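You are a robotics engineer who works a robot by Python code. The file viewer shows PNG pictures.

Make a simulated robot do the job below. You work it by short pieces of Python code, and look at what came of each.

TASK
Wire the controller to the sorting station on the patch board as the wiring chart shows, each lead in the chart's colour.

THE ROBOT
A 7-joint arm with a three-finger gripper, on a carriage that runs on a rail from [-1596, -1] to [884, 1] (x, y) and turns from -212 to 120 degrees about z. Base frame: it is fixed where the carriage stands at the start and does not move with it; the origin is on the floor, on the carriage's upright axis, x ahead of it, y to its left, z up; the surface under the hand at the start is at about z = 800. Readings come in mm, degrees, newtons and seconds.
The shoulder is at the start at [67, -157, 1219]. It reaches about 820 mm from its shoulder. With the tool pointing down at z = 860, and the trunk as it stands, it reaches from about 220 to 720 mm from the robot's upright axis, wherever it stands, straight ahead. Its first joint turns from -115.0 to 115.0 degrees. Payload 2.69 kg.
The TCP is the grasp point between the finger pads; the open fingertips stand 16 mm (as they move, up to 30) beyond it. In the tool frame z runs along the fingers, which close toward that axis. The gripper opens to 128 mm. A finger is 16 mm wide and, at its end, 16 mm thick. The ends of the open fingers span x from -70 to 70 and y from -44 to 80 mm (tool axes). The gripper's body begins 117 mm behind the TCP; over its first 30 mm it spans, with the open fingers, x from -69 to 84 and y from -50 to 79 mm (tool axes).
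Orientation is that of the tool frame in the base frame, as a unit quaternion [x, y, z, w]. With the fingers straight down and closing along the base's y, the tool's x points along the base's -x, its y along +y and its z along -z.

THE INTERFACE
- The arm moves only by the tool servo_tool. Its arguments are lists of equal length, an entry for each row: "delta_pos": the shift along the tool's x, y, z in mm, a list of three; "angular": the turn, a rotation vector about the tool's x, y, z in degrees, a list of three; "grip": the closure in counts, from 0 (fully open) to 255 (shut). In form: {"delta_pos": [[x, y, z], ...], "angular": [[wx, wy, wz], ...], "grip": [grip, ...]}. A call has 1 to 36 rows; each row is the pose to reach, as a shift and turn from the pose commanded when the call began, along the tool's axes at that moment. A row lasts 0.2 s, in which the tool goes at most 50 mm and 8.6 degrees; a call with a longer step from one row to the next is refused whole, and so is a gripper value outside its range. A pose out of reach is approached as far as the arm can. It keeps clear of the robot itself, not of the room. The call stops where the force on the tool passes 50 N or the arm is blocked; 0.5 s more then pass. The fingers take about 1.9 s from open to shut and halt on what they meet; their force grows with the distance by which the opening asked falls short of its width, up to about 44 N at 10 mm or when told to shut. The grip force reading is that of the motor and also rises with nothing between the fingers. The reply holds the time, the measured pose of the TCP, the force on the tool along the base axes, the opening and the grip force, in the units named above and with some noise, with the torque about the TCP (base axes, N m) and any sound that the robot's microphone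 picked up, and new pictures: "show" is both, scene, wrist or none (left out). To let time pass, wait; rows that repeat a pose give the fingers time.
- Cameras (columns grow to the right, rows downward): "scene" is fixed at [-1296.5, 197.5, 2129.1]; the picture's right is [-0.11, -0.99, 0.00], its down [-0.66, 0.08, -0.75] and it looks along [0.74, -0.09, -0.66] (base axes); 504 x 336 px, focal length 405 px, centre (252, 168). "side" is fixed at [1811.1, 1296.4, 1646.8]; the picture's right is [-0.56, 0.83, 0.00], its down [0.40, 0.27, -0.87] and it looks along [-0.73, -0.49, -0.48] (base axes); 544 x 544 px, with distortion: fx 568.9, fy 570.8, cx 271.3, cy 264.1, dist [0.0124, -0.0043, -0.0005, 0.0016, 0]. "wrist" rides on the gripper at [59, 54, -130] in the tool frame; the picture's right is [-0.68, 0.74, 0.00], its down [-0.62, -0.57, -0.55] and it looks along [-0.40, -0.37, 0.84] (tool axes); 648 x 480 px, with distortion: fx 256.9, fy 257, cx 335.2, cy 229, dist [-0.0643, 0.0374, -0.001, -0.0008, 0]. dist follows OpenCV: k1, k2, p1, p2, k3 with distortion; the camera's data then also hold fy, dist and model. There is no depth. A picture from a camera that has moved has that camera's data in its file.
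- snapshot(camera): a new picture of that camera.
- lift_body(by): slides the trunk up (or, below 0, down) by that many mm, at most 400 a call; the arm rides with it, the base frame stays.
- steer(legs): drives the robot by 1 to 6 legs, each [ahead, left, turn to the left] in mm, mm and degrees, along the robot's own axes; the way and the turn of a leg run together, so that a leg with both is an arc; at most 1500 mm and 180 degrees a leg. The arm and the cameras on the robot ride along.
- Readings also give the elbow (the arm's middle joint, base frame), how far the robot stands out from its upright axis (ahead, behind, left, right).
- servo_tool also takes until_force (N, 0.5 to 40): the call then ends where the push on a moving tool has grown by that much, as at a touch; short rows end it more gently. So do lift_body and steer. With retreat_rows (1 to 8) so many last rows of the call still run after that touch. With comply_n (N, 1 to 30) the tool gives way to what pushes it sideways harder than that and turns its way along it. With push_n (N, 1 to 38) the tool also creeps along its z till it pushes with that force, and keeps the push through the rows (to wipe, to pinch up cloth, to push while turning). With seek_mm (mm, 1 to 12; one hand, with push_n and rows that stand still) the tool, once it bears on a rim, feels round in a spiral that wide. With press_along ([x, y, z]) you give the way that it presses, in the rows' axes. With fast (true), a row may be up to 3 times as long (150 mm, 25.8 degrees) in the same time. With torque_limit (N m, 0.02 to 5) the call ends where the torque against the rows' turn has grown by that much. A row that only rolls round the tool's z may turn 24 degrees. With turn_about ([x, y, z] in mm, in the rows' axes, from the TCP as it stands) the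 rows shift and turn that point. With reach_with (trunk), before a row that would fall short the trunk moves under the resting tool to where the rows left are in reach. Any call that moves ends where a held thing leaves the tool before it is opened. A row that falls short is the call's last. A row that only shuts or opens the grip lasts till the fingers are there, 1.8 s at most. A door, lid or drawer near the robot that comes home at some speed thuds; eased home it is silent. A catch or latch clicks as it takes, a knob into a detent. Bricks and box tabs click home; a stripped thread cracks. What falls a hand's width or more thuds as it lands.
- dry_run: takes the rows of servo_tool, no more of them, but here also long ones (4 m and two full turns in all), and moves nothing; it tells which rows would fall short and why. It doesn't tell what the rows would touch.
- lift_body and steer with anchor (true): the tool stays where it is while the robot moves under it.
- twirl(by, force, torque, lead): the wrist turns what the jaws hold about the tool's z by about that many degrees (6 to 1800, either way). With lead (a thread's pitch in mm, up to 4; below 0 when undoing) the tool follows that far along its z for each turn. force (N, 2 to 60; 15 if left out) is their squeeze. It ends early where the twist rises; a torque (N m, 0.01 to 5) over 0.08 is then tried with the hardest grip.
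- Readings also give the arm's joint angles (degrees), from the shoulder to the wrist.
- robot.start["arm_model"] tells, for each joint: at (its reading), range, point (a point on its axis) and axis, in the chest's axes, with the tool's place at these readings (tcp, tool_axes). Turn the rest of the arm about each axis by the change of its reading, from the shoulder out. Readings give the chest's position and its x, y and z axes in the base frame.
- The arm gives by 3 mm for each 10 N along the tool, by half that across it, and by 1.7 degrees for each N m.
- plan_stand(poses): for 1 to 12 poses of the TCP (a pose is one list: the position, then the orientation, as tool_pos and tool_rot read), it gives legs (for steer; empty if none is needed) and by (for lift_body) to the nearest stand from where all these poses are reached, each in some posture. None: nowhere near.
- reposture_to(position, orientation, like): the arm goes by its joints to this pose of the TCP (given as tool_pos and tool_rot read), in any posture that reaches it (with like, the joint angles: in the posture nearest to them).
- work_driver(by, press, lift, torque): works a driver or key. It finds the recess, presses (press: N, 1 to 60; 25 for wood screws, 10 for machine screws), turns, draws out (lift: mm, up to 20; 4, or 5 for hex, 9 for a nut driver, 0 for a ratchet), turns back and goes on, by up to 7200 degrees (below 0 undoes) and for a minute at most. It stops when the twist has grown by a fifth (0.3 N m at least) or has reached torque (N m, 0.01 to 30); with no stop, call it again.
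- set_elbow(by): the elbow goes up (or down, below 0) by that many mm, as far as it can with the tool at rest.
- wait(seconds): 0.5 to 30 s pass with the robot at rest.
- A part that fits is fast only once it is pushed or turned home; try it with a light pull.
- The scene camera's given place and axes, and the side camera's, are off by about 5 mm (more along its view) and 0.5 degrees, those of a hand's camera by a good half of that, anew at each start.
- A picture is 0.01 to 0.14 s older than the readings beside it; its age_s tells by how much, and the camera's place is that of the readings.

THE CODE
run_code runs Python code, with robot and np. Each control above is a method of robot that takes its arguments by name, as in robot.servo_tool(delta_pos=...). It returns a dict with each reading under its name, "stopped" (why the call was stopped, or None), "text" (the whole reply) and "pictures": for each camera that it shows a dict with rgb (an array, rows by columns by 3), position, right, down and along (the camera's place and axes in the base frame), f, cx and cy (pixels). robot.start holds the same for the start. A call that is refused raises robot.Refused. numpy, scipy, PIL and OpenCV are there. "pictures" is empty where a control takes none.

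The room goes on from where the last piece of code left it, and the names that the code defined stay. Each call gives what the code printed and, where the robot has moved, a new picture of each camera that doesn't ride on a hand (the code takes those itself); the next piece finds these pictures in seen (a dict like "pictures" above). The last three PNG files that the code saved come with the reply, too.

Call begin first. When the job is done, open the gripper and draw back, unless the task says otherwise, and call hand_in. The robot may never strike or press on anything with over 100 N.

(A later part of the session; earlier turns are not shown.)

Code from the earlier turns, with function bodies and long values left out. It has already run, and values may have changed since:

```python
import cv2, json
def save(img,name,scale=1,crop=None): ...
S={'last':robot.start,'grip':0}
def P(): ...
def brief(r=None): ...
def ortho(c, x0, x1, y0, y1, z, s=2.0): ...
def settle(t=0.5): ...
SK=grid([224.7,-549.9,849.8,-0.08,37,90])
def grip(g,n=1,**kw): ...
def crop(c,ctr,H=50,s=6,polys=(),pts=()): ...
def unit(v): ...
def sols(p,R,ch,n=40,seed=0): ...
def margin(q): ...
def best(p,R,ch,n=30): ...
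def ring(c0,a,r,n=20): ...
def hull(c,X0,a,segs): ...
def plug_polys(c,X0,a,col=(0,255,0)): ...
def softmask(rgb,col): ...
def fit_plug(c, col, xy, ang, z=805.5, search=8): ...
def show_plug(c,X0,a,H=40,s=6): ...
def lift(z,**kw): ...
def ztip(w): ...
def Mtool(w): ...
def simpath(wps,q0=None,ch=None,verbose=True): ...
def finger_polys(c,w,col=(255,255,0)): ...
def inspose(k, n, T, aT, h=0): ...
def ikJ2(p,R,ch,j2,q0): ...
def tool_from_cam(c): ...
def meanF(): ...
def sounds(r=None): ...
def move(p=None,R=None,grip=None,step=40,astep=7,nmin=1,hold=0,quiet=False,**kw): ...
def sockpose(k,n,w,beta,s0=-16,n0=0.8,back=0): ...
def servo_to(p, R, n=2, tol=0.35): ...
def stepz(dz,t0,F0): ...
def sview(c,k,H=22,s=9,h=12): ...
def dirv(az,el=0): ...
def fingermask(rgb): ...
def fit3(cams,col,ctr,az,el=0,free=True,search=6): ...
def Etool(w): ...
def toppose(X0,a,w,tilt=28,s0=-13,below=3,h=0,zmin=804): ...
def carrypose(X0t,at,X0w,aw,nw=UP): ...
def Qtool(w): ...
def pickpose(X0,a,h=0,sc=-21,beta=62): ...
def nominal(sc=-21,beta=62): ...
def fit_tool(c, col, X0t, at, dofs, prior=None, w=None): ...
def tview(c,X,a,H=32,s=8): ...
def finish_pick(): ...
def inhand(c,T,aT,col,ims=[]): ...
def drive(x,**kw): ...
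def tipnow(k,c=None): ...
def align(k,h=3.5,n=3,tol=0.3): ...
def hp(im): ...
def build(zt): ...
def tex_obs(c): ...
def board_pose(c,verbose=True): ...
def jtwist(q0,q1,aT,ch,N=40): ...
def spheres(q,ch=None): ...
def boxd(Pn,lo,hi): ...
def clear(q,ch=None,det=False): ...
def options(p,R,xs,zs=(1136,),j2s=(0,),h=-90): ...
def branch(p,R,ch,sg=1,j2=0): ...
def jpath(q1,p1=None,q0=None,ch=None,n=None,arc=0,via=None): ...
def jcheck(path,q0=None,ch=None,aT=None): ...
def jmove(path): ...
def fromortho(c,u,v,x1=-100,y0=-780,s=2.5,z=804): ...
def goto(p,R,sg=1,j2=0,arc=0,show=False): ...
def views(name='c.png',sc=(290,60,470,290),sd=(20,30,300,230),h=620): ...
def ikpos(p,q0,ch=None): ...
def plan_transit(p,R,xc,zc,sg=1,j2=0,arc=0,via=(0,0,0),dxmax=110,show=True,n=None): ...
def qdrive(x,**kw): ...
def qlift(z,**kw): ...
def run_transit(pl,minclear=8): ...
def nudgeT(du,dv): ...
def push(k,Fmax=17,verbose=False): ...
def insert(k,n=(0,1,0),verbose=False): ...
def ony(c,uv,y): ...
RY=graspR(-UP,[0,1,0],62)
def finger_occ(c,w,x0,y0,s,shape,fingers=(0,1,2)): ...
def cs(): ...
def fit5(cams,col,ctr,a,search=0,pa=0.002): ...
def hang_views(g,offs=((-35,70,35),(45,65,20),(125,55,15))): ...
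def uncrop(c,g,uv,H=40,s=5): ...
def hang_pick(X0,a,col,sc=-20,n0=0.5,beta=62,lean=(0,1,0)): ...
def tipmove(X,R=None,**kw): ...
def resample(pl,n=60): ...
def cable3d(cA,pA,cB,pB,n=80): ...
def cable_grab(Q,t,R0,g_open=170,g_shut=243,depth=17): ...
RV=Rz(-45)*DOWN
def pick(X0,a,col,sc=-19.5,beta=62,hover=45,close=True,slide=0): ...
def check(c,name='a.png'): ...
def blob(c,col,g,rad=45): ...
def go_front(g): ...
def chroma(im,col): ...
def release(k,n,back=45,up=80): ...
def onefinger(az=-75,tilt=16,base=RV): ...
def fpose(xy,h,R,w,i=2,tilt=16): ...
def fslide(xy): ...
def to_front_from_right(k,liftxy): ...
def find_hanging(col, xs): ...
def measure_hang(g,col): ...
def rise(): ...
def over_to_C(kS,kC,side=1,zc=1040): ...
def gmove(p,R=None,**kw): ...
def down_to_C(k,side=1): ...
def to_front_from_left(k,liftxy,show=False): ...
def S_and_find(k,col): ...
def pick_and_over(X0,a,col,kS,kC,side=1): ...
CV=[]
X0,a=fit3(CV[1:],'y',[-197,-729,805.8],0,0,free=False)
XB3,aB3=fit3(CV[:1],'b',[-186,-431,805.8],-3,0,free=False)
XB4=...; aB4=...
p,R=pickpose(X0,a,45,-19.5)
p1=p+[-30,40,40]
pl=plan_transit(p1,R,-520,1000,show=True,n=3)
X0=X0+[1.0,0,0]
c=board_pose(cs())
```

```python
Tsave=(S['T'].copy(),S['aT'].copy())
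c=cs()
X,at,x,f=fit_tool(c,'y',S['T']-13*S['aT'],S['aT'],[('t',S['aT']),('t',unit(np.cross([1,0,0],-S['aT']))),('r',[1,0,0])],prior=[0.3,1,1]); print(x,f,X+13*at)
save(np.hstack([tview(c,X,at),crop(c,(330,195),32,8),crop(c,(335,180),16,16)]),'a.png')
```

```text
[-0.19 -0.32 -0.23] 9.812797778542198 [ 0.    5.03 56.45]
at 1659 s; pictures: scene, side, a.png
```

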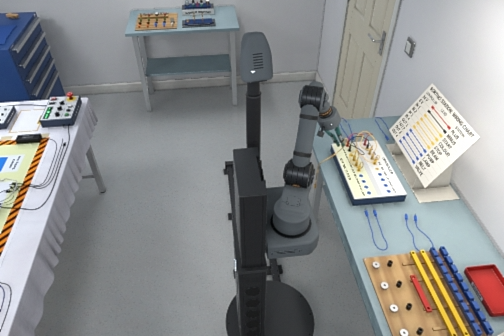

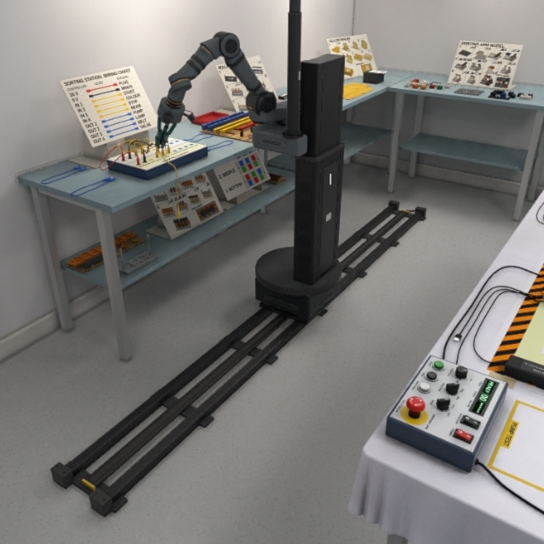

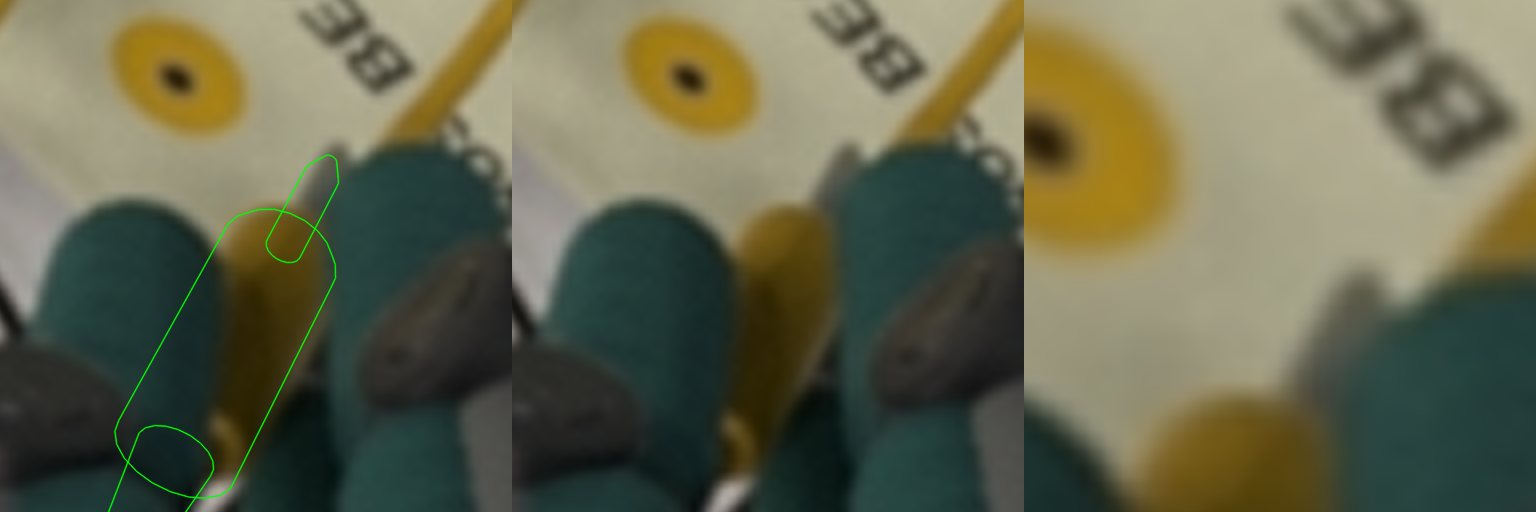

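```python
nudgeT(0.9,-1.0)
X0,a=S_and_find(12,'y'); print(X0,a); brief()
```

```text
T [ 0.    6.13 57.06]
aligned [ 0.36 -0.24  3.33] nb 34
[  0.3  -0.9 -10.2] F[-1.3  0.6 11.8] 
[  0.3  -0.9 -12.9] F[-0.   0.   8.8] ['heard: snap']
[  0.3  -1.  -14.5] F[-0.5  0.5 10.6] 
[  0.3  -1.  -14.5] F[-2.1  1.2 14. ] 
[  0.4  -1.1 -14.5] F[-0.5 -1.2 17.9] 
result stop snap True w 12.4
rest [ 0.56 -2.02  4.35]
('stop', True) True
hanging (np.float64(0.8372487414649776), array([ 169.35, -298.98,  640.22]))
fit5 ctr [ 169.69 -300.38  646.12] a [-0.   -0.03 -1.  ] cost 131.3
[ 169.64 -300.81  633.13] [-0.   -0.03 -1.  ]
t 1742.8 pos [294.1, -232.3, 679.2] q [0.001, 0.97, -0.243, 0.001] F [0.6, 0.4, -0.6] w 67.4 gf 0.0 J [-82.6, -4.7, 59.5, 78.1, -54.2, 56.2, 10.8] stop None
at 1743 s; pictures: scene, side, b.png, a.png
```

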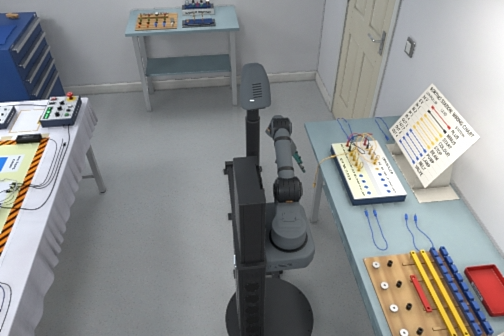

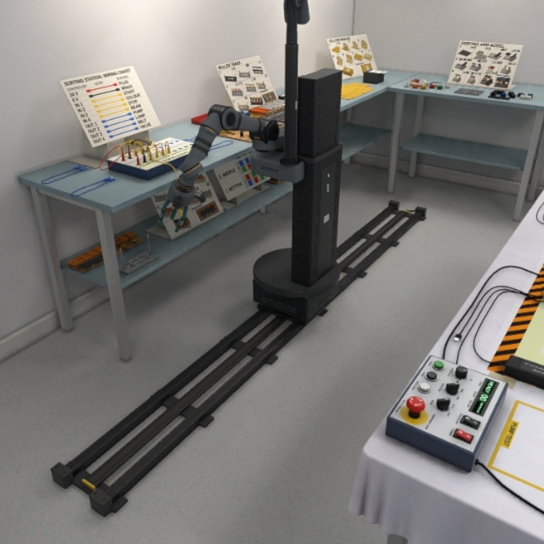

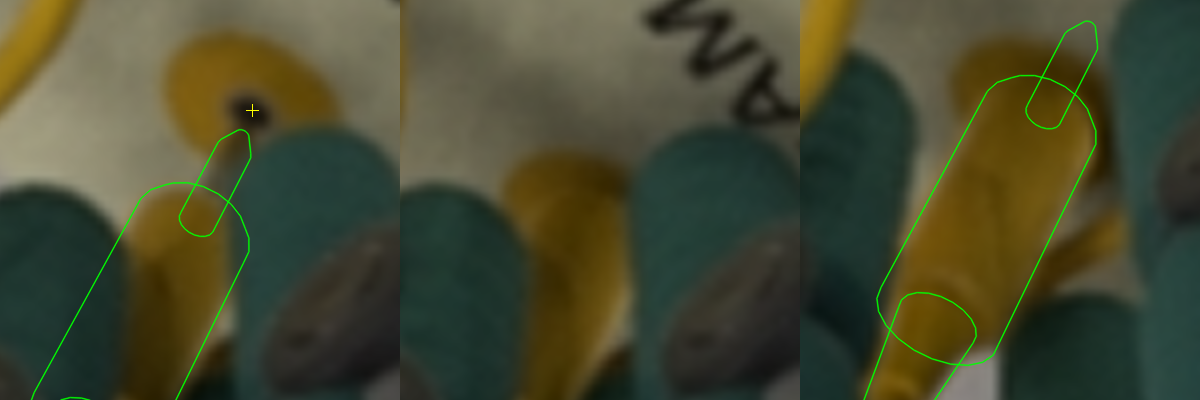

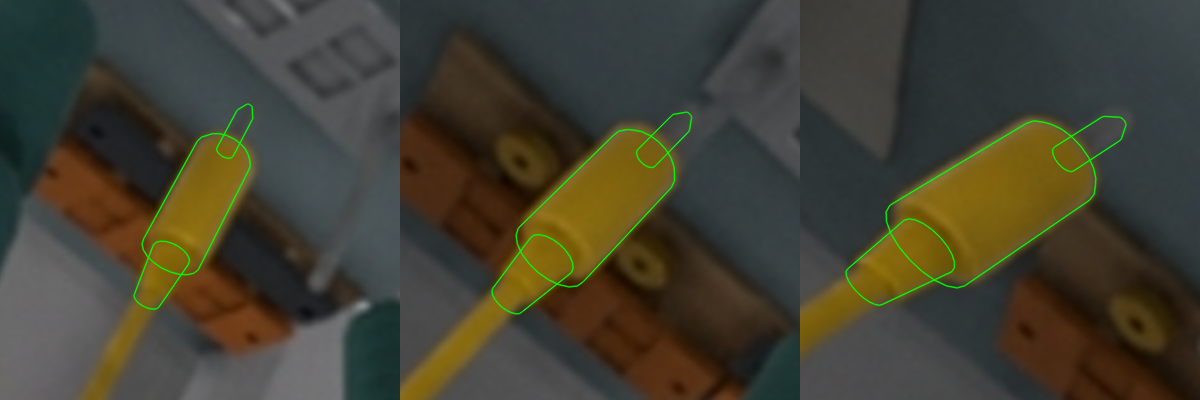

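```python
pick_and_over(X0,a,'y',12,5); brief()
```

```text
pose err [ 0.62 -1.34 -1.6 ]
w 14.3 44.0
in hand: along, n, pitch/2 [-0.73  0.17  0.15] 13.2
T [ 0.    6.97 53.65] beta 62.29434631600666
STOP/DEV None 31.1 0.1 ['out of reach, approached as far as the arm can: row 7 (row 7: the arm is stretched; short by 6.0 mm and 0.0 degrees)']
over False
board 4 18 corr [-1.03  1.48  0.31  0.07  0.02 -0.02] rms 0.03
t 1777.7 pos [184.9, -353.0, 1036.6] q [-0.002, 0.97, -0.243, -0.001] F [0.7, -0.5, 0.2] w 14.3 gf 44.2 J [-75.6, 0.5, 55.3, 23.4, -64.8, 114.1, -56.1] stop None
at 1779 s; pictures: scene, side, b.png, a.png, c.png
```

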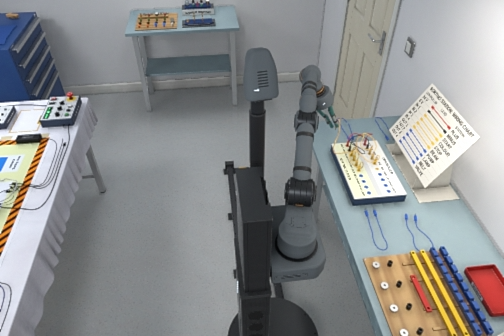

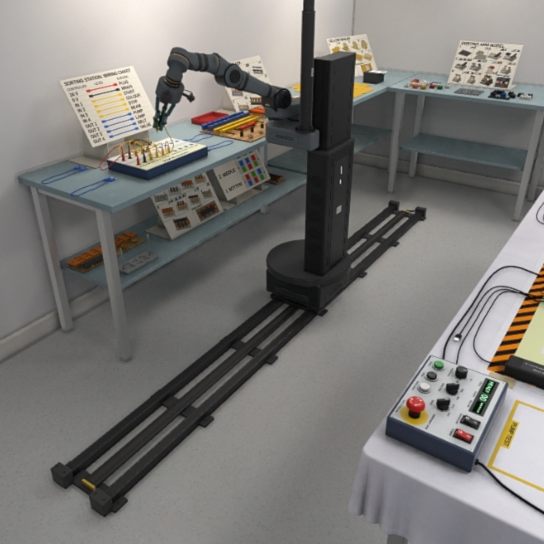

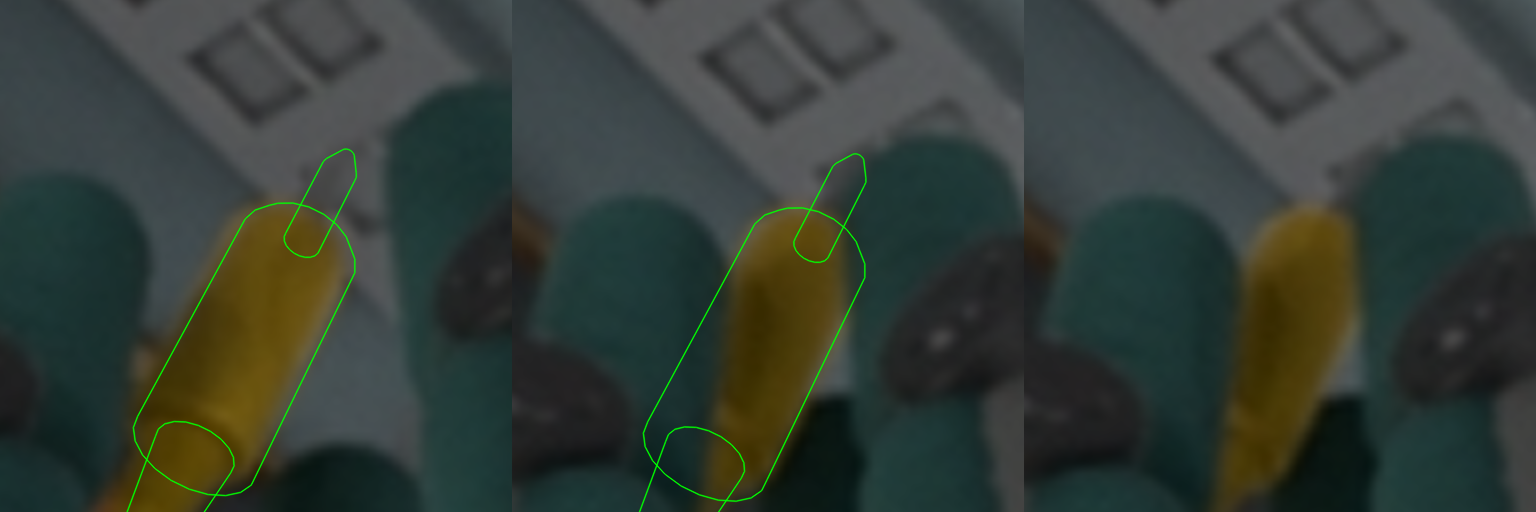

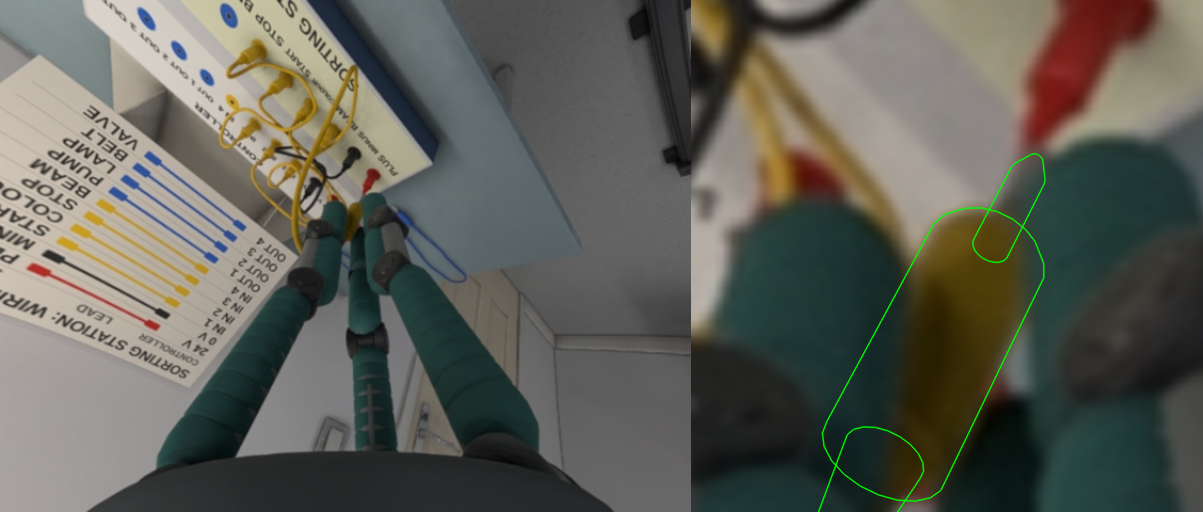

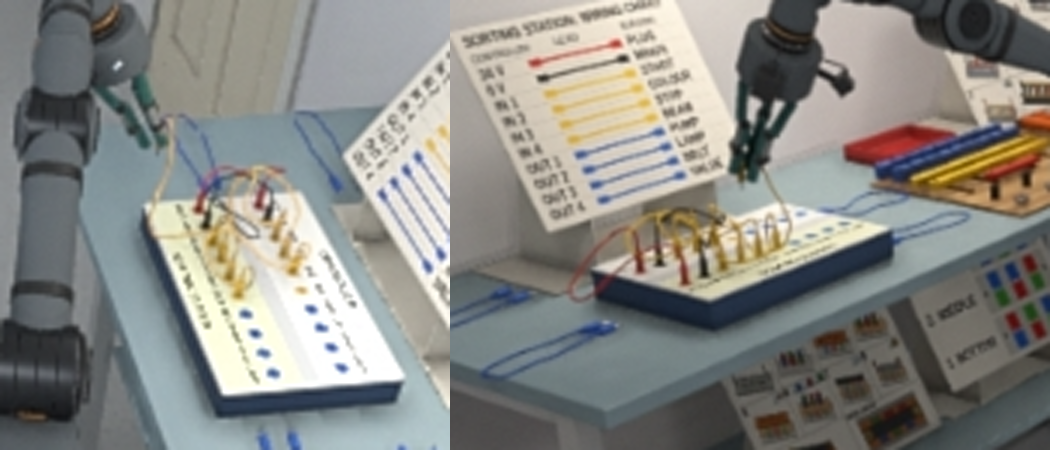

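```python
qdrive(-350)
for X in ([180,-500,1030],[60,-565,1040]):
    r=gmove(X,RY,step=25,until_force=4); print(r.get('bad'))
qdrive(-430); gmove([20,-570,1040],RY,step=25,until_force=4)
c=board_pose(cs()); check(c); views(sd=(60,70,260,220),sc=(290,85,420,215),h=450); brief()
```

```text
None
None
STOP/DEV stopped in row 2: the held thing left the tool; the commanded pose is now the measured one 21.3 0.3 []
board 3 23 corr [-0.15  1.91 -0.43  0.01 -0.1  -0.02] rms 0.06
t 1805.0 pos [19.6, -568.8, 1039.5] q [-0.002, 0.97, -0.243, -0.002] F [0.4, -0.3, -0.3] w 14.3 gf 43.6 J [-57.4, 10.1, 35.5, 61.7, -44.1, 76.4, -57.9] stop None
at 1807 s; pictures: scene, side, a.png, c.png
```

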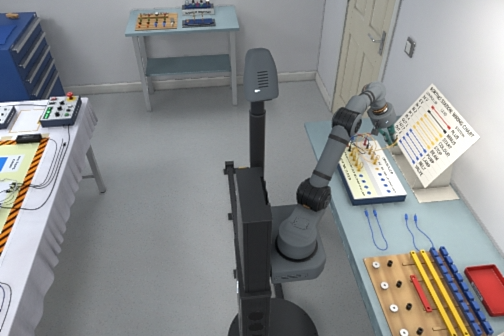

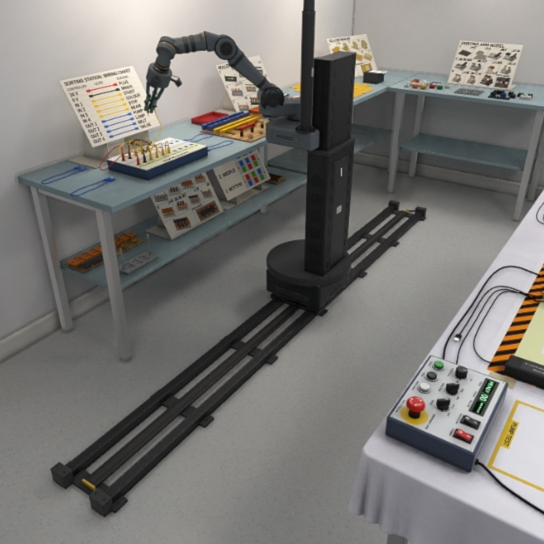

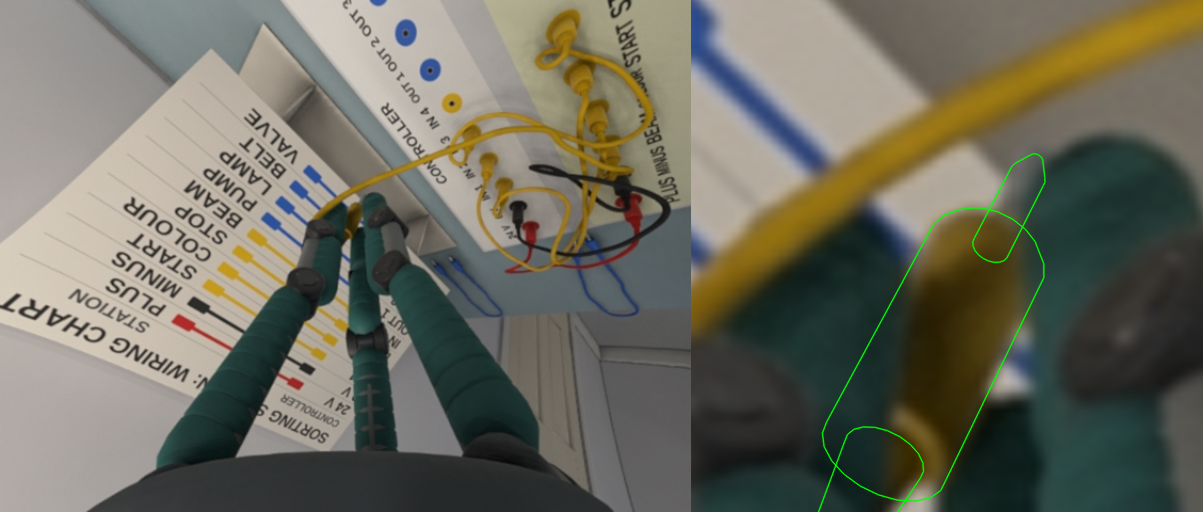

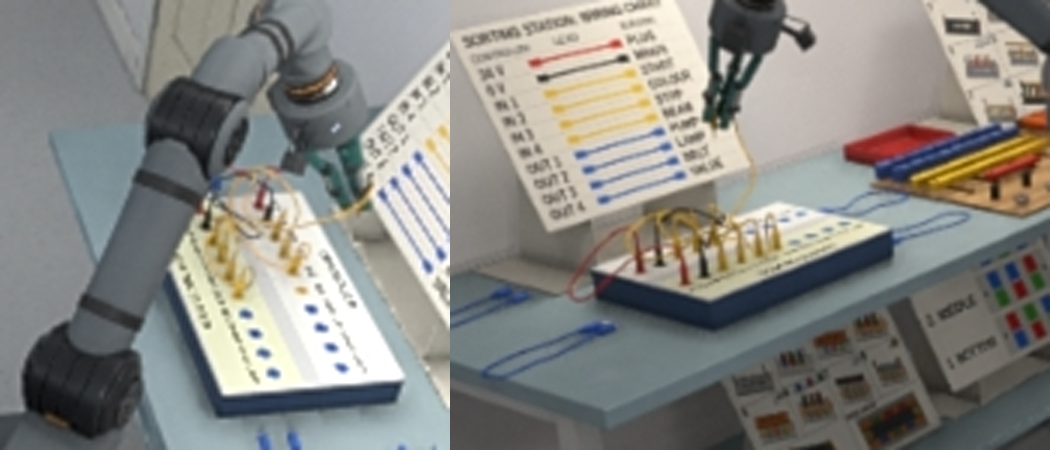

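```python
nudgeT(0,-0.6)
if down_to_C(5): print(insert(5))
brief()
```

```text
T [ 0.    7.   54.81]
aligned [-0.63  0.14  3.33] nb 31
[  0.   -0.9 -12.5] F[-0.2 -0.4  9.5] 
[  0.   -0.9 -14.4] F[ 0.1 -0.6 10.4] ['heard: snap']
[  0.1  -1.  -14.4] F[-0.7 -0.1 13.8] 
[  0.1  -1.  -14.4] F[-0.6 -0.4 15.8] 
[  0.1  -1.1 -14.4] F[-1.2  0.6 18.9] 
result stop snap True w 14.3
rest [ 0.66 -1.02  6.62]
('stop', True)
t 1878.7 pos [39.8, -486.0, 966.9] q [0.0, 0.971, -0.239, -0.001] F [-0.5, 0.2, -0.2] w 22.7 gf 0.2 J [-65.9, 11.4, 31.3, 87.2, -45.5, 57.2, -33.0] stop None
at 1879 s; pictures: scene, side, a.png
```

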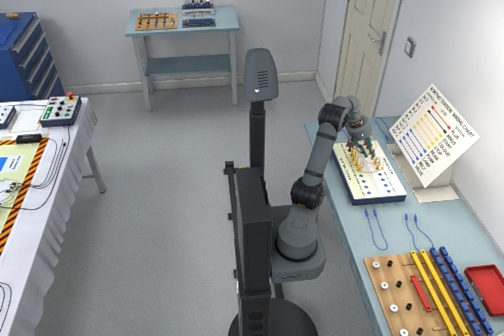

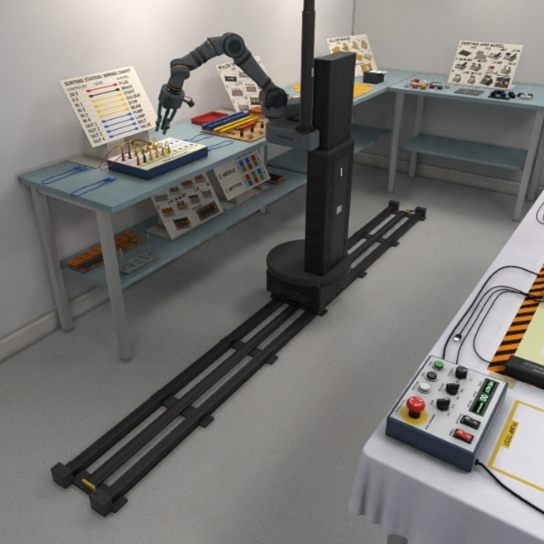

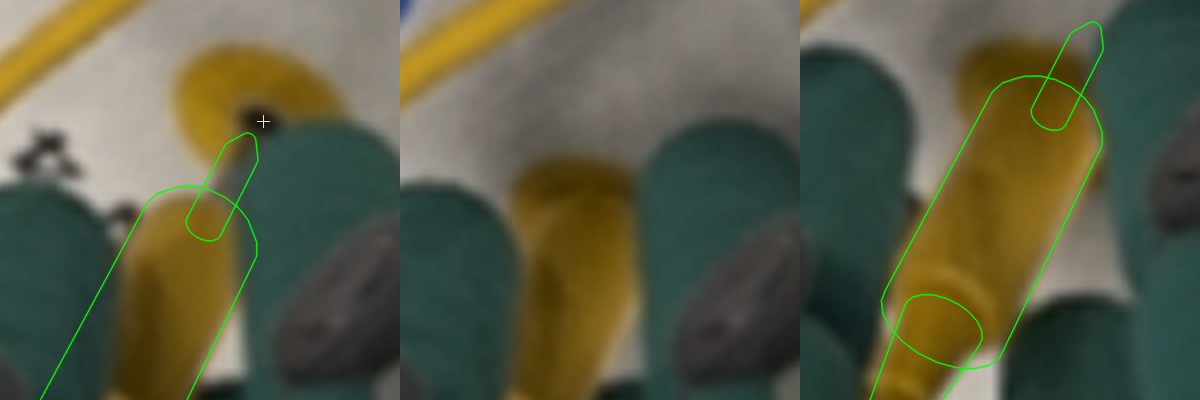

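```python
r=move(S['cp']+[0,30,70],step=12,until_force=3); brief()
c=cs(); save(cv2.resize(c['rgb'],(1296,960),interpolation=cv2.INTER_CUBIC),'a.png'); views('b.png')
```

```text
t 1882.1 pos [38.9, -457.3, 1035.5] q [0.0, 0.971, -0.239, -0.001] F [0.1, 0.1, 0.7] w 22.7 gf 0.9 J [-66.4, 8.7, 24.3, 81.7, -46.7, 72.2, -41.8] stop None
at 1883 s; pictures: scene, side, a.png, b.png
```

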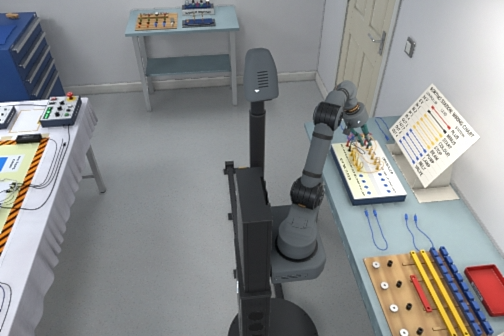

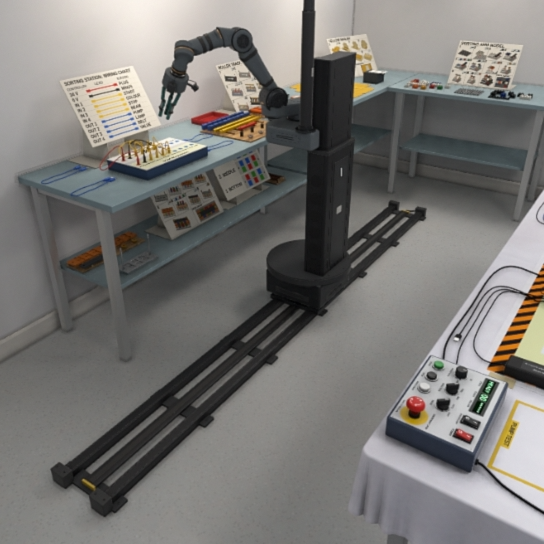

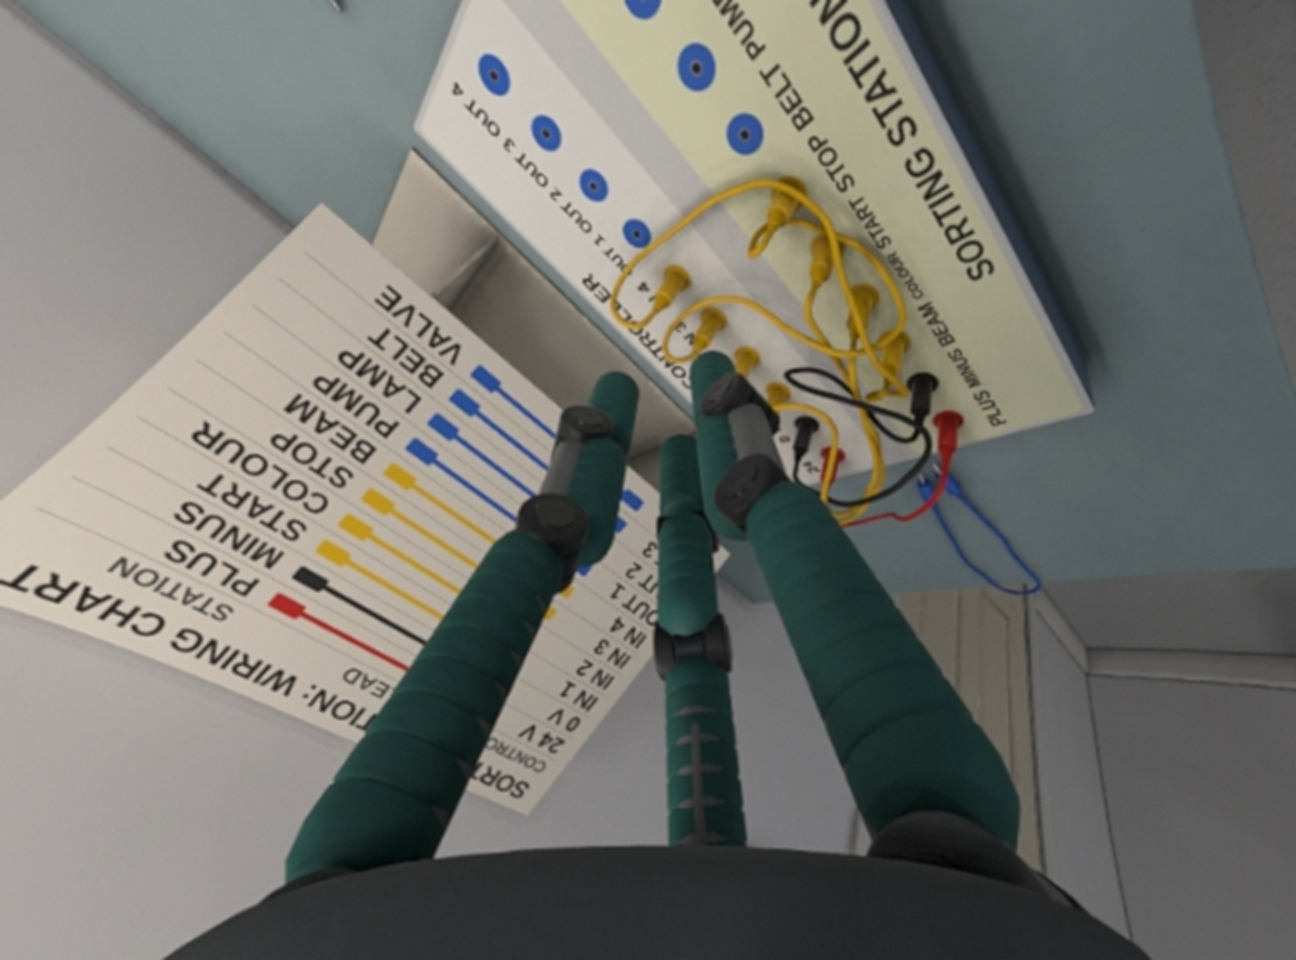

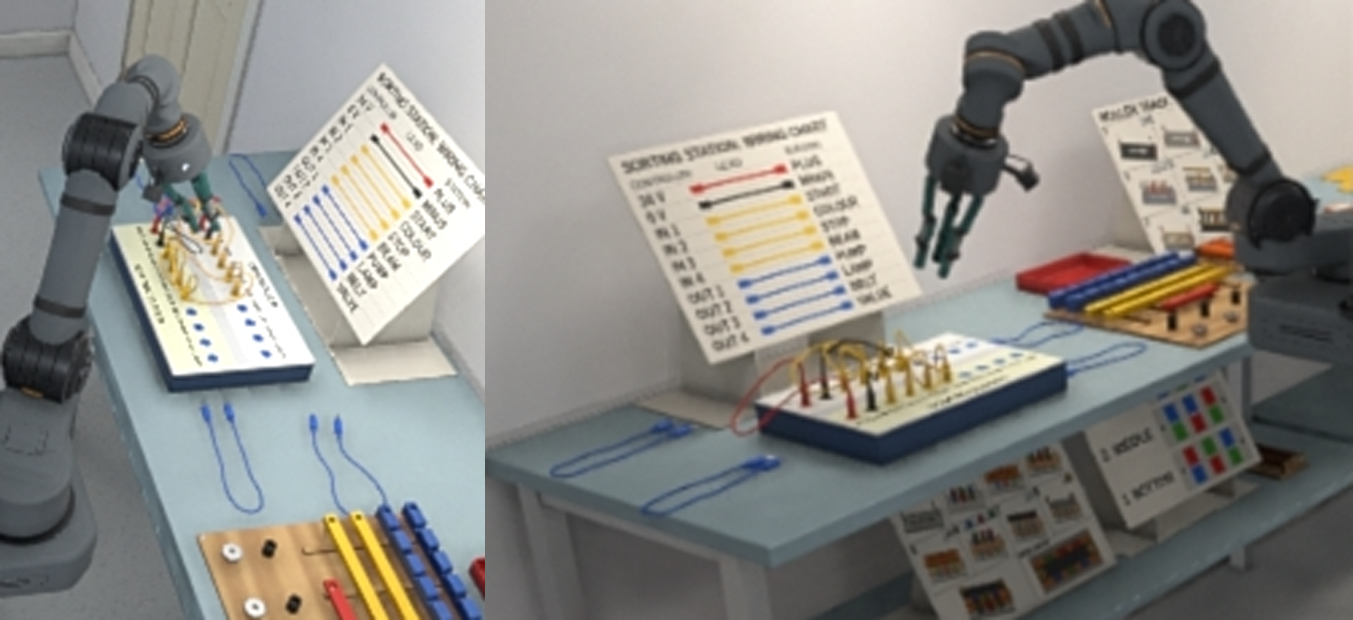

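```python
X0,a=XB3.copy(),aB3.copy()
p,R=pickpose(X0,a,0,-19.5); print(p,p-R.apply([0,0,280]))
for o in options(p,R,(-900,-800,-700,-600,-500,-400,-300),zs=(1070,1136),j2s=(0,)): print(o)
```

```text
[-210.45 -429.01  825.89] [-456.84 -408.76  957.34]
(-900, 1070, [-52, 0, 66, 89, 121, 50, -83], 27)
(-900, 1070, [-52, 0, 66, 89, -33, -50, 123], 27)
(-900, 1136, [-52, 0, 78, 80, 123, 52, -87], 27)
(-900, 1136, [-52, 0, 78, 80, -30, -52, 121], 27)
(-800, 1070, [-45, 0, 60, 112, 118, 66, -102], 26)
(-800, 1070, [-45, 0, 60, 112, -26, -66, 114], 26)
(-800, 1136, [-45, 0, 73, 104, 119, 70, -107], 24)
(-800, 1136, [-45, 0, 73, 104, -23, -70, 112], 24)
(-700, 1070, [-35, 0, 58, 129, 110, 79, -118], 25)
(-700, 1070, [-35, 0, 58, 129, -26, -79, 106], 25)
(-700, 1136, [-35, 0, 72, 121, 110, 83, -124], 22)
(-700, 1136, [-35, 0, 72, 121, -22, -83, 104], 22)
(-600, 1136, [-22, 0, 74, 131, 99, 89, -139], 21)
(-600, 1136, [-22, 0, 74, 131, -28, -89, 94], 20)
(-500, 1136, [-7, 0, 75, 136, 90, 86, -148], 25)
(-500, 1136, [-7, 0, 75, 136, -40, -86, 82], 25)
(-400, 1136, [9, 0, 75, 136, 81, 75, -146], 25)
(-400, 1136, [9, 0, 75, 136, -57, -75, 76], 25)
(-300, 1070, [24, 0, 59, 139, 62, 67, -128], 24)
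(-300, 1070, [24, 0, 59, 139, -81, -67, 88], 23)
(-300, 1136, [24, 0, 73, 130, 66, 67, -135], 26)
(-300, 1136, [24, 0, 73, 130, -78, -67, 82], 26)
at 1883 s; pictures: none, as the robot has not moved
```

```python
pl=plan_transit(np.array([-250,-520,1020.]),RV,-650,1070,dxmax=200,show=False); print(pl['worst'],pl['lo']); run_transit(pl)
grip(0); CV=[]
for p in ([-250,-570,950],[-230,-450,950]):
    r=move(p,RV); settle(); CV.append(cs())
XB3,aB3=fit3(CV[1:],'b',[-186,-431,805.8],-4,0,free=False)
XB4,aB4=fit3(CV[:1],'b',[-226,-594,805.8],-20,0,free=False)
save(np.hstack([ortho(CV[0],-420,-130,-680,-400,805,1.72)[:480],show_plug(CV[1],XB3,aB3),show_plug(CV[0],XB4,aB4)]),'a.png')
X0,a=XB3.copy(),aB3.copy()
grip(210)
p,R=pickpose(X0,a,45,-19.5); p1=p+[-30,0,30]
pl=plan_transit(p1,R,-830,1070,show=True); print(pl['worst'],pl['lo'])
```

```text
199.58685979836224 965.2032437396708
fit ctr [-186.65 -429.53  805.8    -4.82    0.  ] score 0.39
fit ctr [-225.69 -594.78  805.8   -20.97    0.  ] score 0.4
-695 1068 [-39.   3.  38.  83.  12.  74. -39.] [-234. -444.  938.] a [ 0.66  0.5  -0.55] z [ 0.39  0.28 -0.88] clear 177 tipz 885 tw 3
-740 1069 [-34.   2.  44.  94.  47.  69. -56.] [-237. -439.  926.] a [ 0.89  0.42 -0.19] z [ 0.7   0.34 -0.62] clear 132 tipz 893 tw 10
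-785 1069 [-36.   1.  46. 108.  81.  64. -74.] [-239. -433.  913.] a [ 0.99  0.16 -0.01] z [ 0.86  0.18 -0.47] clear 91 tipz 893 tw 14
-830 1070 [-45.   0.  46. 118. 116.  59. -92.] [-242. -427.  901.] a [ 1.   -0.08 -0.01] z [ 0.88 -0.07 -0.47] clear 77 tipz 881 tw 10
76.51104942146378 881.3344455663666
at 1896 s; pictures: scene, side, a.png
```

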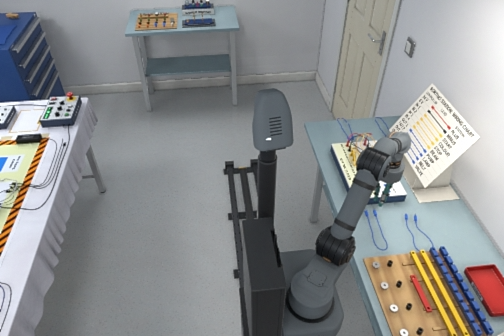

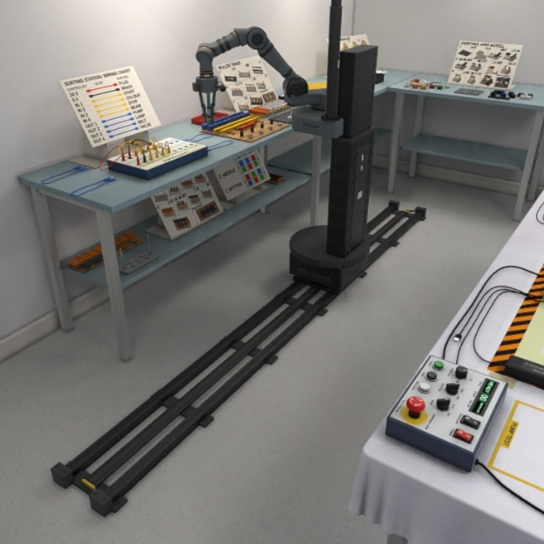

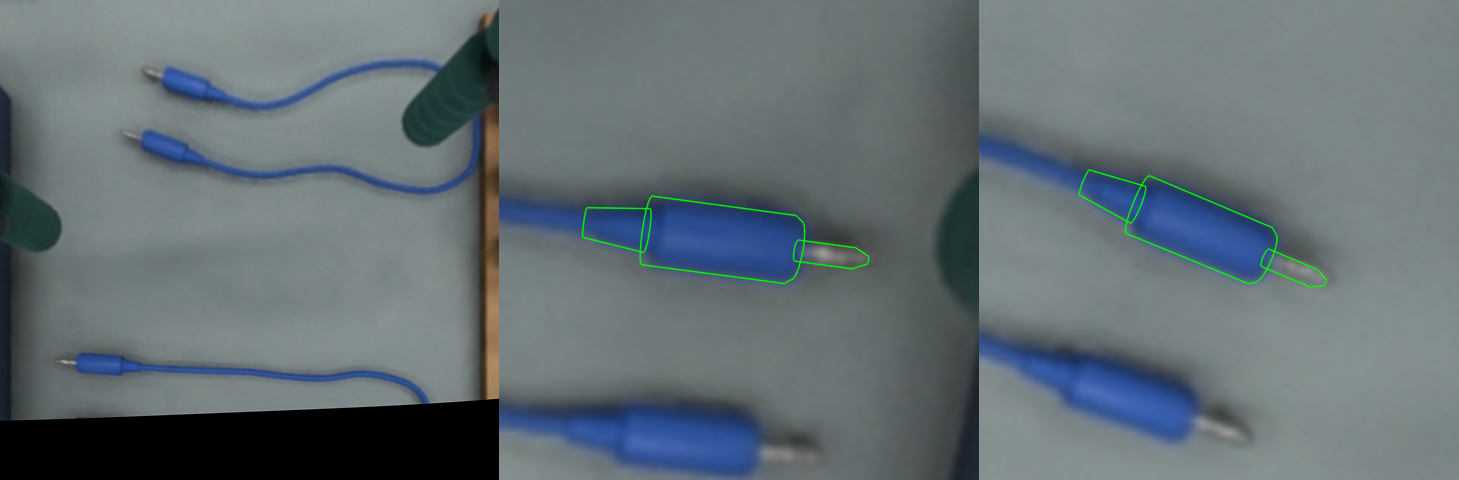

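```python
run_transit(pl); brief()
X0=X0+[0.7,0,0]
c=pick(X0,a,'b',slide=30); brief()
```

```text
t 1907.9 pos [-240.8, -426.9, 901.0] q [0.629, 0.582, 0.35, 0.378] F [-0.4, 0.1, 0.6] w 22.5 gf 0.1 J [-45.7, 2.5, 45.2, 118.0, 114.0, 58.8, -91.0] stop None
touch at [-1.37  0.5   2.31] True
along, side, yaw/2 [0.19 0.25 0.4 ] 7.1
grip 13.1 13.1
in hand: along, n, pitch/2 [ 2.18 -0.56  0.4 ] 9.6
T [ 0.    5.92 57.71] beta 62.803853586744445
t 1922.8 pos [-209.7, -427.0, 845.6] q [0.632, 0.577, 0.35, 0.38] F [-0.4, -0.1, -0.3] w 13.1 gf 43.9 J [-48.5, 2.7, 57.0, 109.2, 118.7, 60.7, -95.2] stop None
at 1923 s; pictures: scene, side, a.png
```

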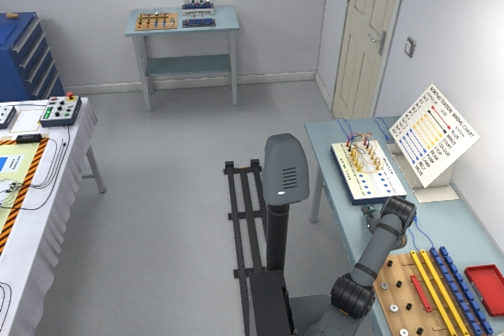

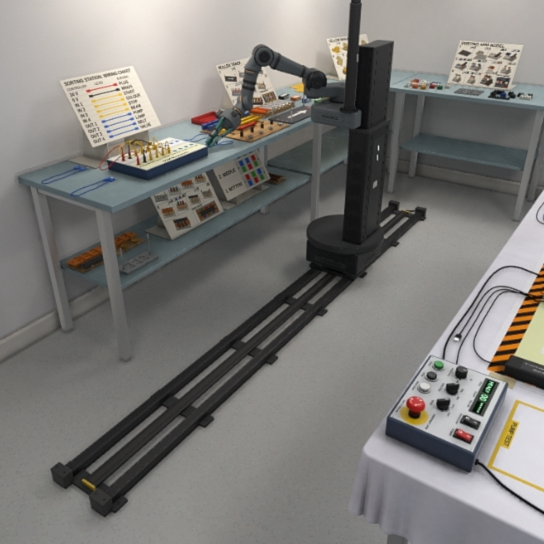

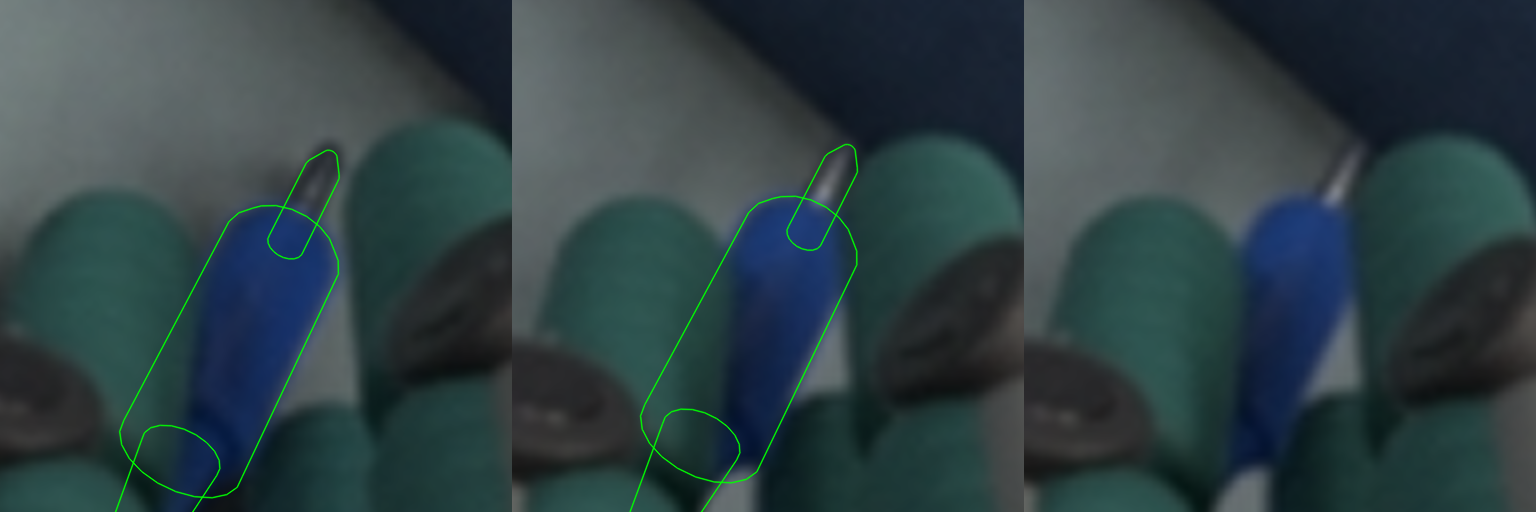

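```python
move(S['cp']+[-25,0,45],step=15)
to_front_from_left(17,(-250,-440))
c=board_pose(cs()); check(c); views(sd=(80,70,280,220),sc=(290,105,420,235),h=450)
```

```text
384.2113173309654 1248.738874148965 -60
t 1963.3 pos [-33.7, -386.1, 948.2] q [0.001, 0.972, -0.234, -0.002] F [-0.6, 0.1, -0.1] w 13.5 gf 43.5 J [-69.3, 3.0, 26.6, 100.8, -49.4, 54.8, -14.8] stop None
board 5 30 corr [-0.6   0.81 -0.16  0.02  0.01 -0.03] rms 0.05
at 1966 s; pictures: scene, side, b.png, a.png, c.png
```

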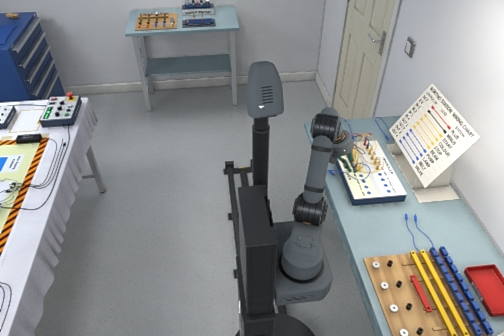

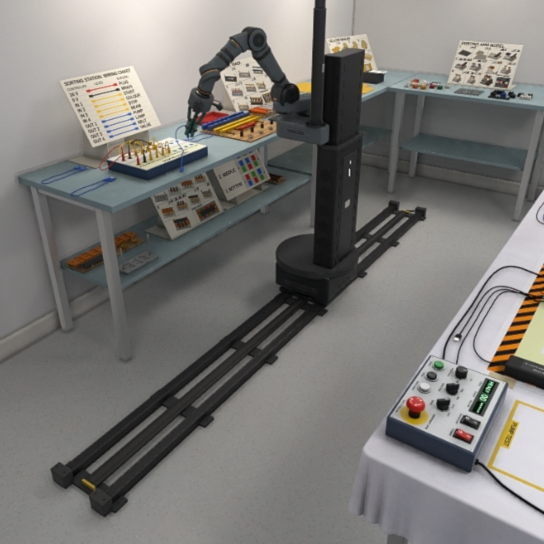

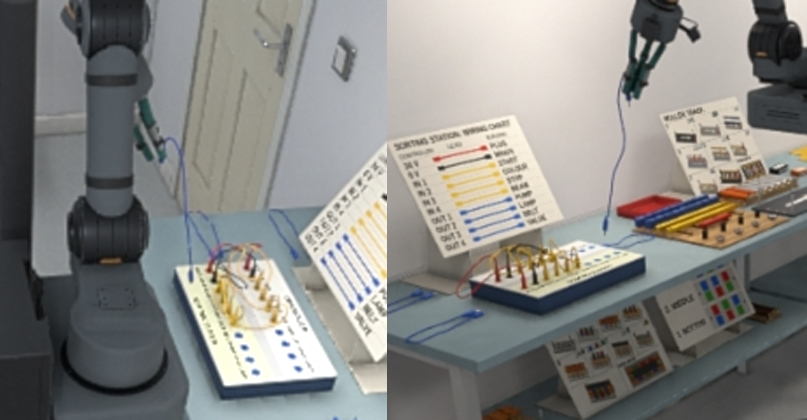

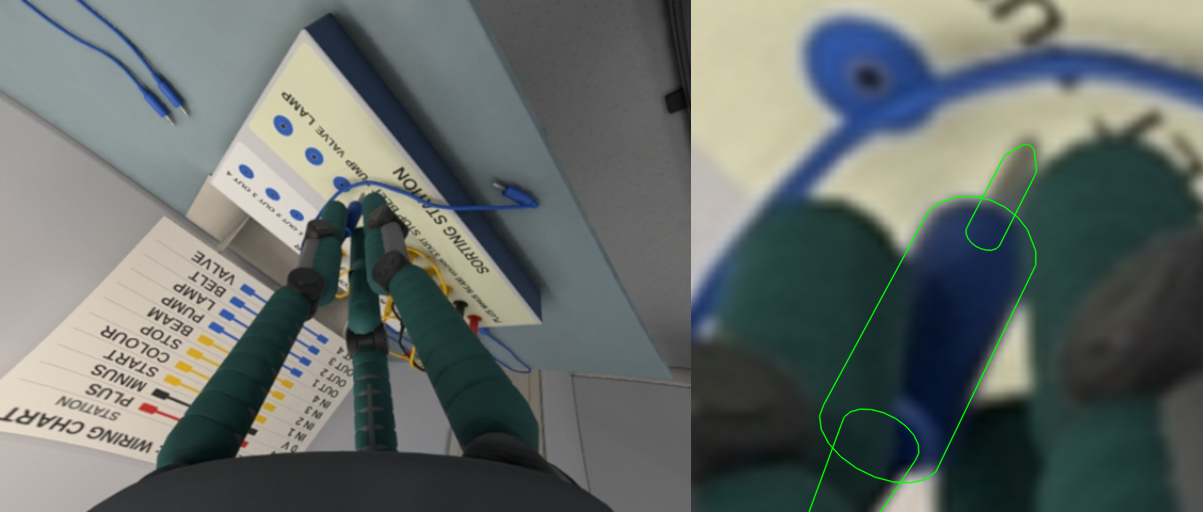

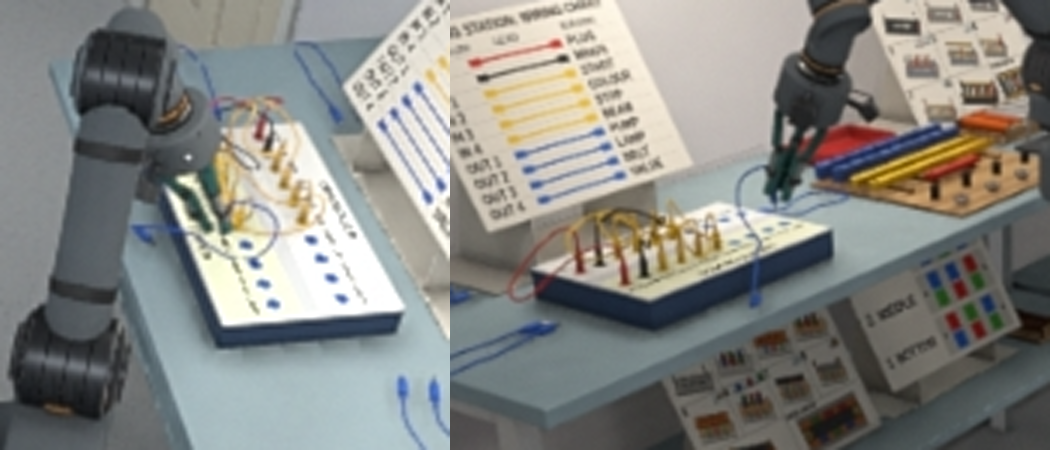

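```python
xs=SK[17][0]
gmove([xs,-350,1010],RY,step=20); qlift(1366); settle(1); qdrive(xs-400)
print(P())
gmove([xs+80,-170,1310],RY,step=20); settle(2)
views('b.png',sd=(60,0,300,240),sc=(250,20,430,215),h=420)
qlift(1070); settle(2); brief()
views('a.png',sd=(100,60,340,300),sc=(250,100,430,260),h=480)
c=cs(); save(c['rgb'],'c.png')
```

```text
[  49.  -349.3 1304.9]
t 1989.5 pos [45.3, -169.8, 1014.3] q [0.001, 0.97, -0.242, 0.0] F [0.3, -0.9, -1.3] w 14.0 gf 44.1 J [-89.5, -4.3, 13.7, 104.8, -53.0, 79.0, -4.7] stop None
at 1991 s; pictures: scene, side, b.png, a.png, c.png
```

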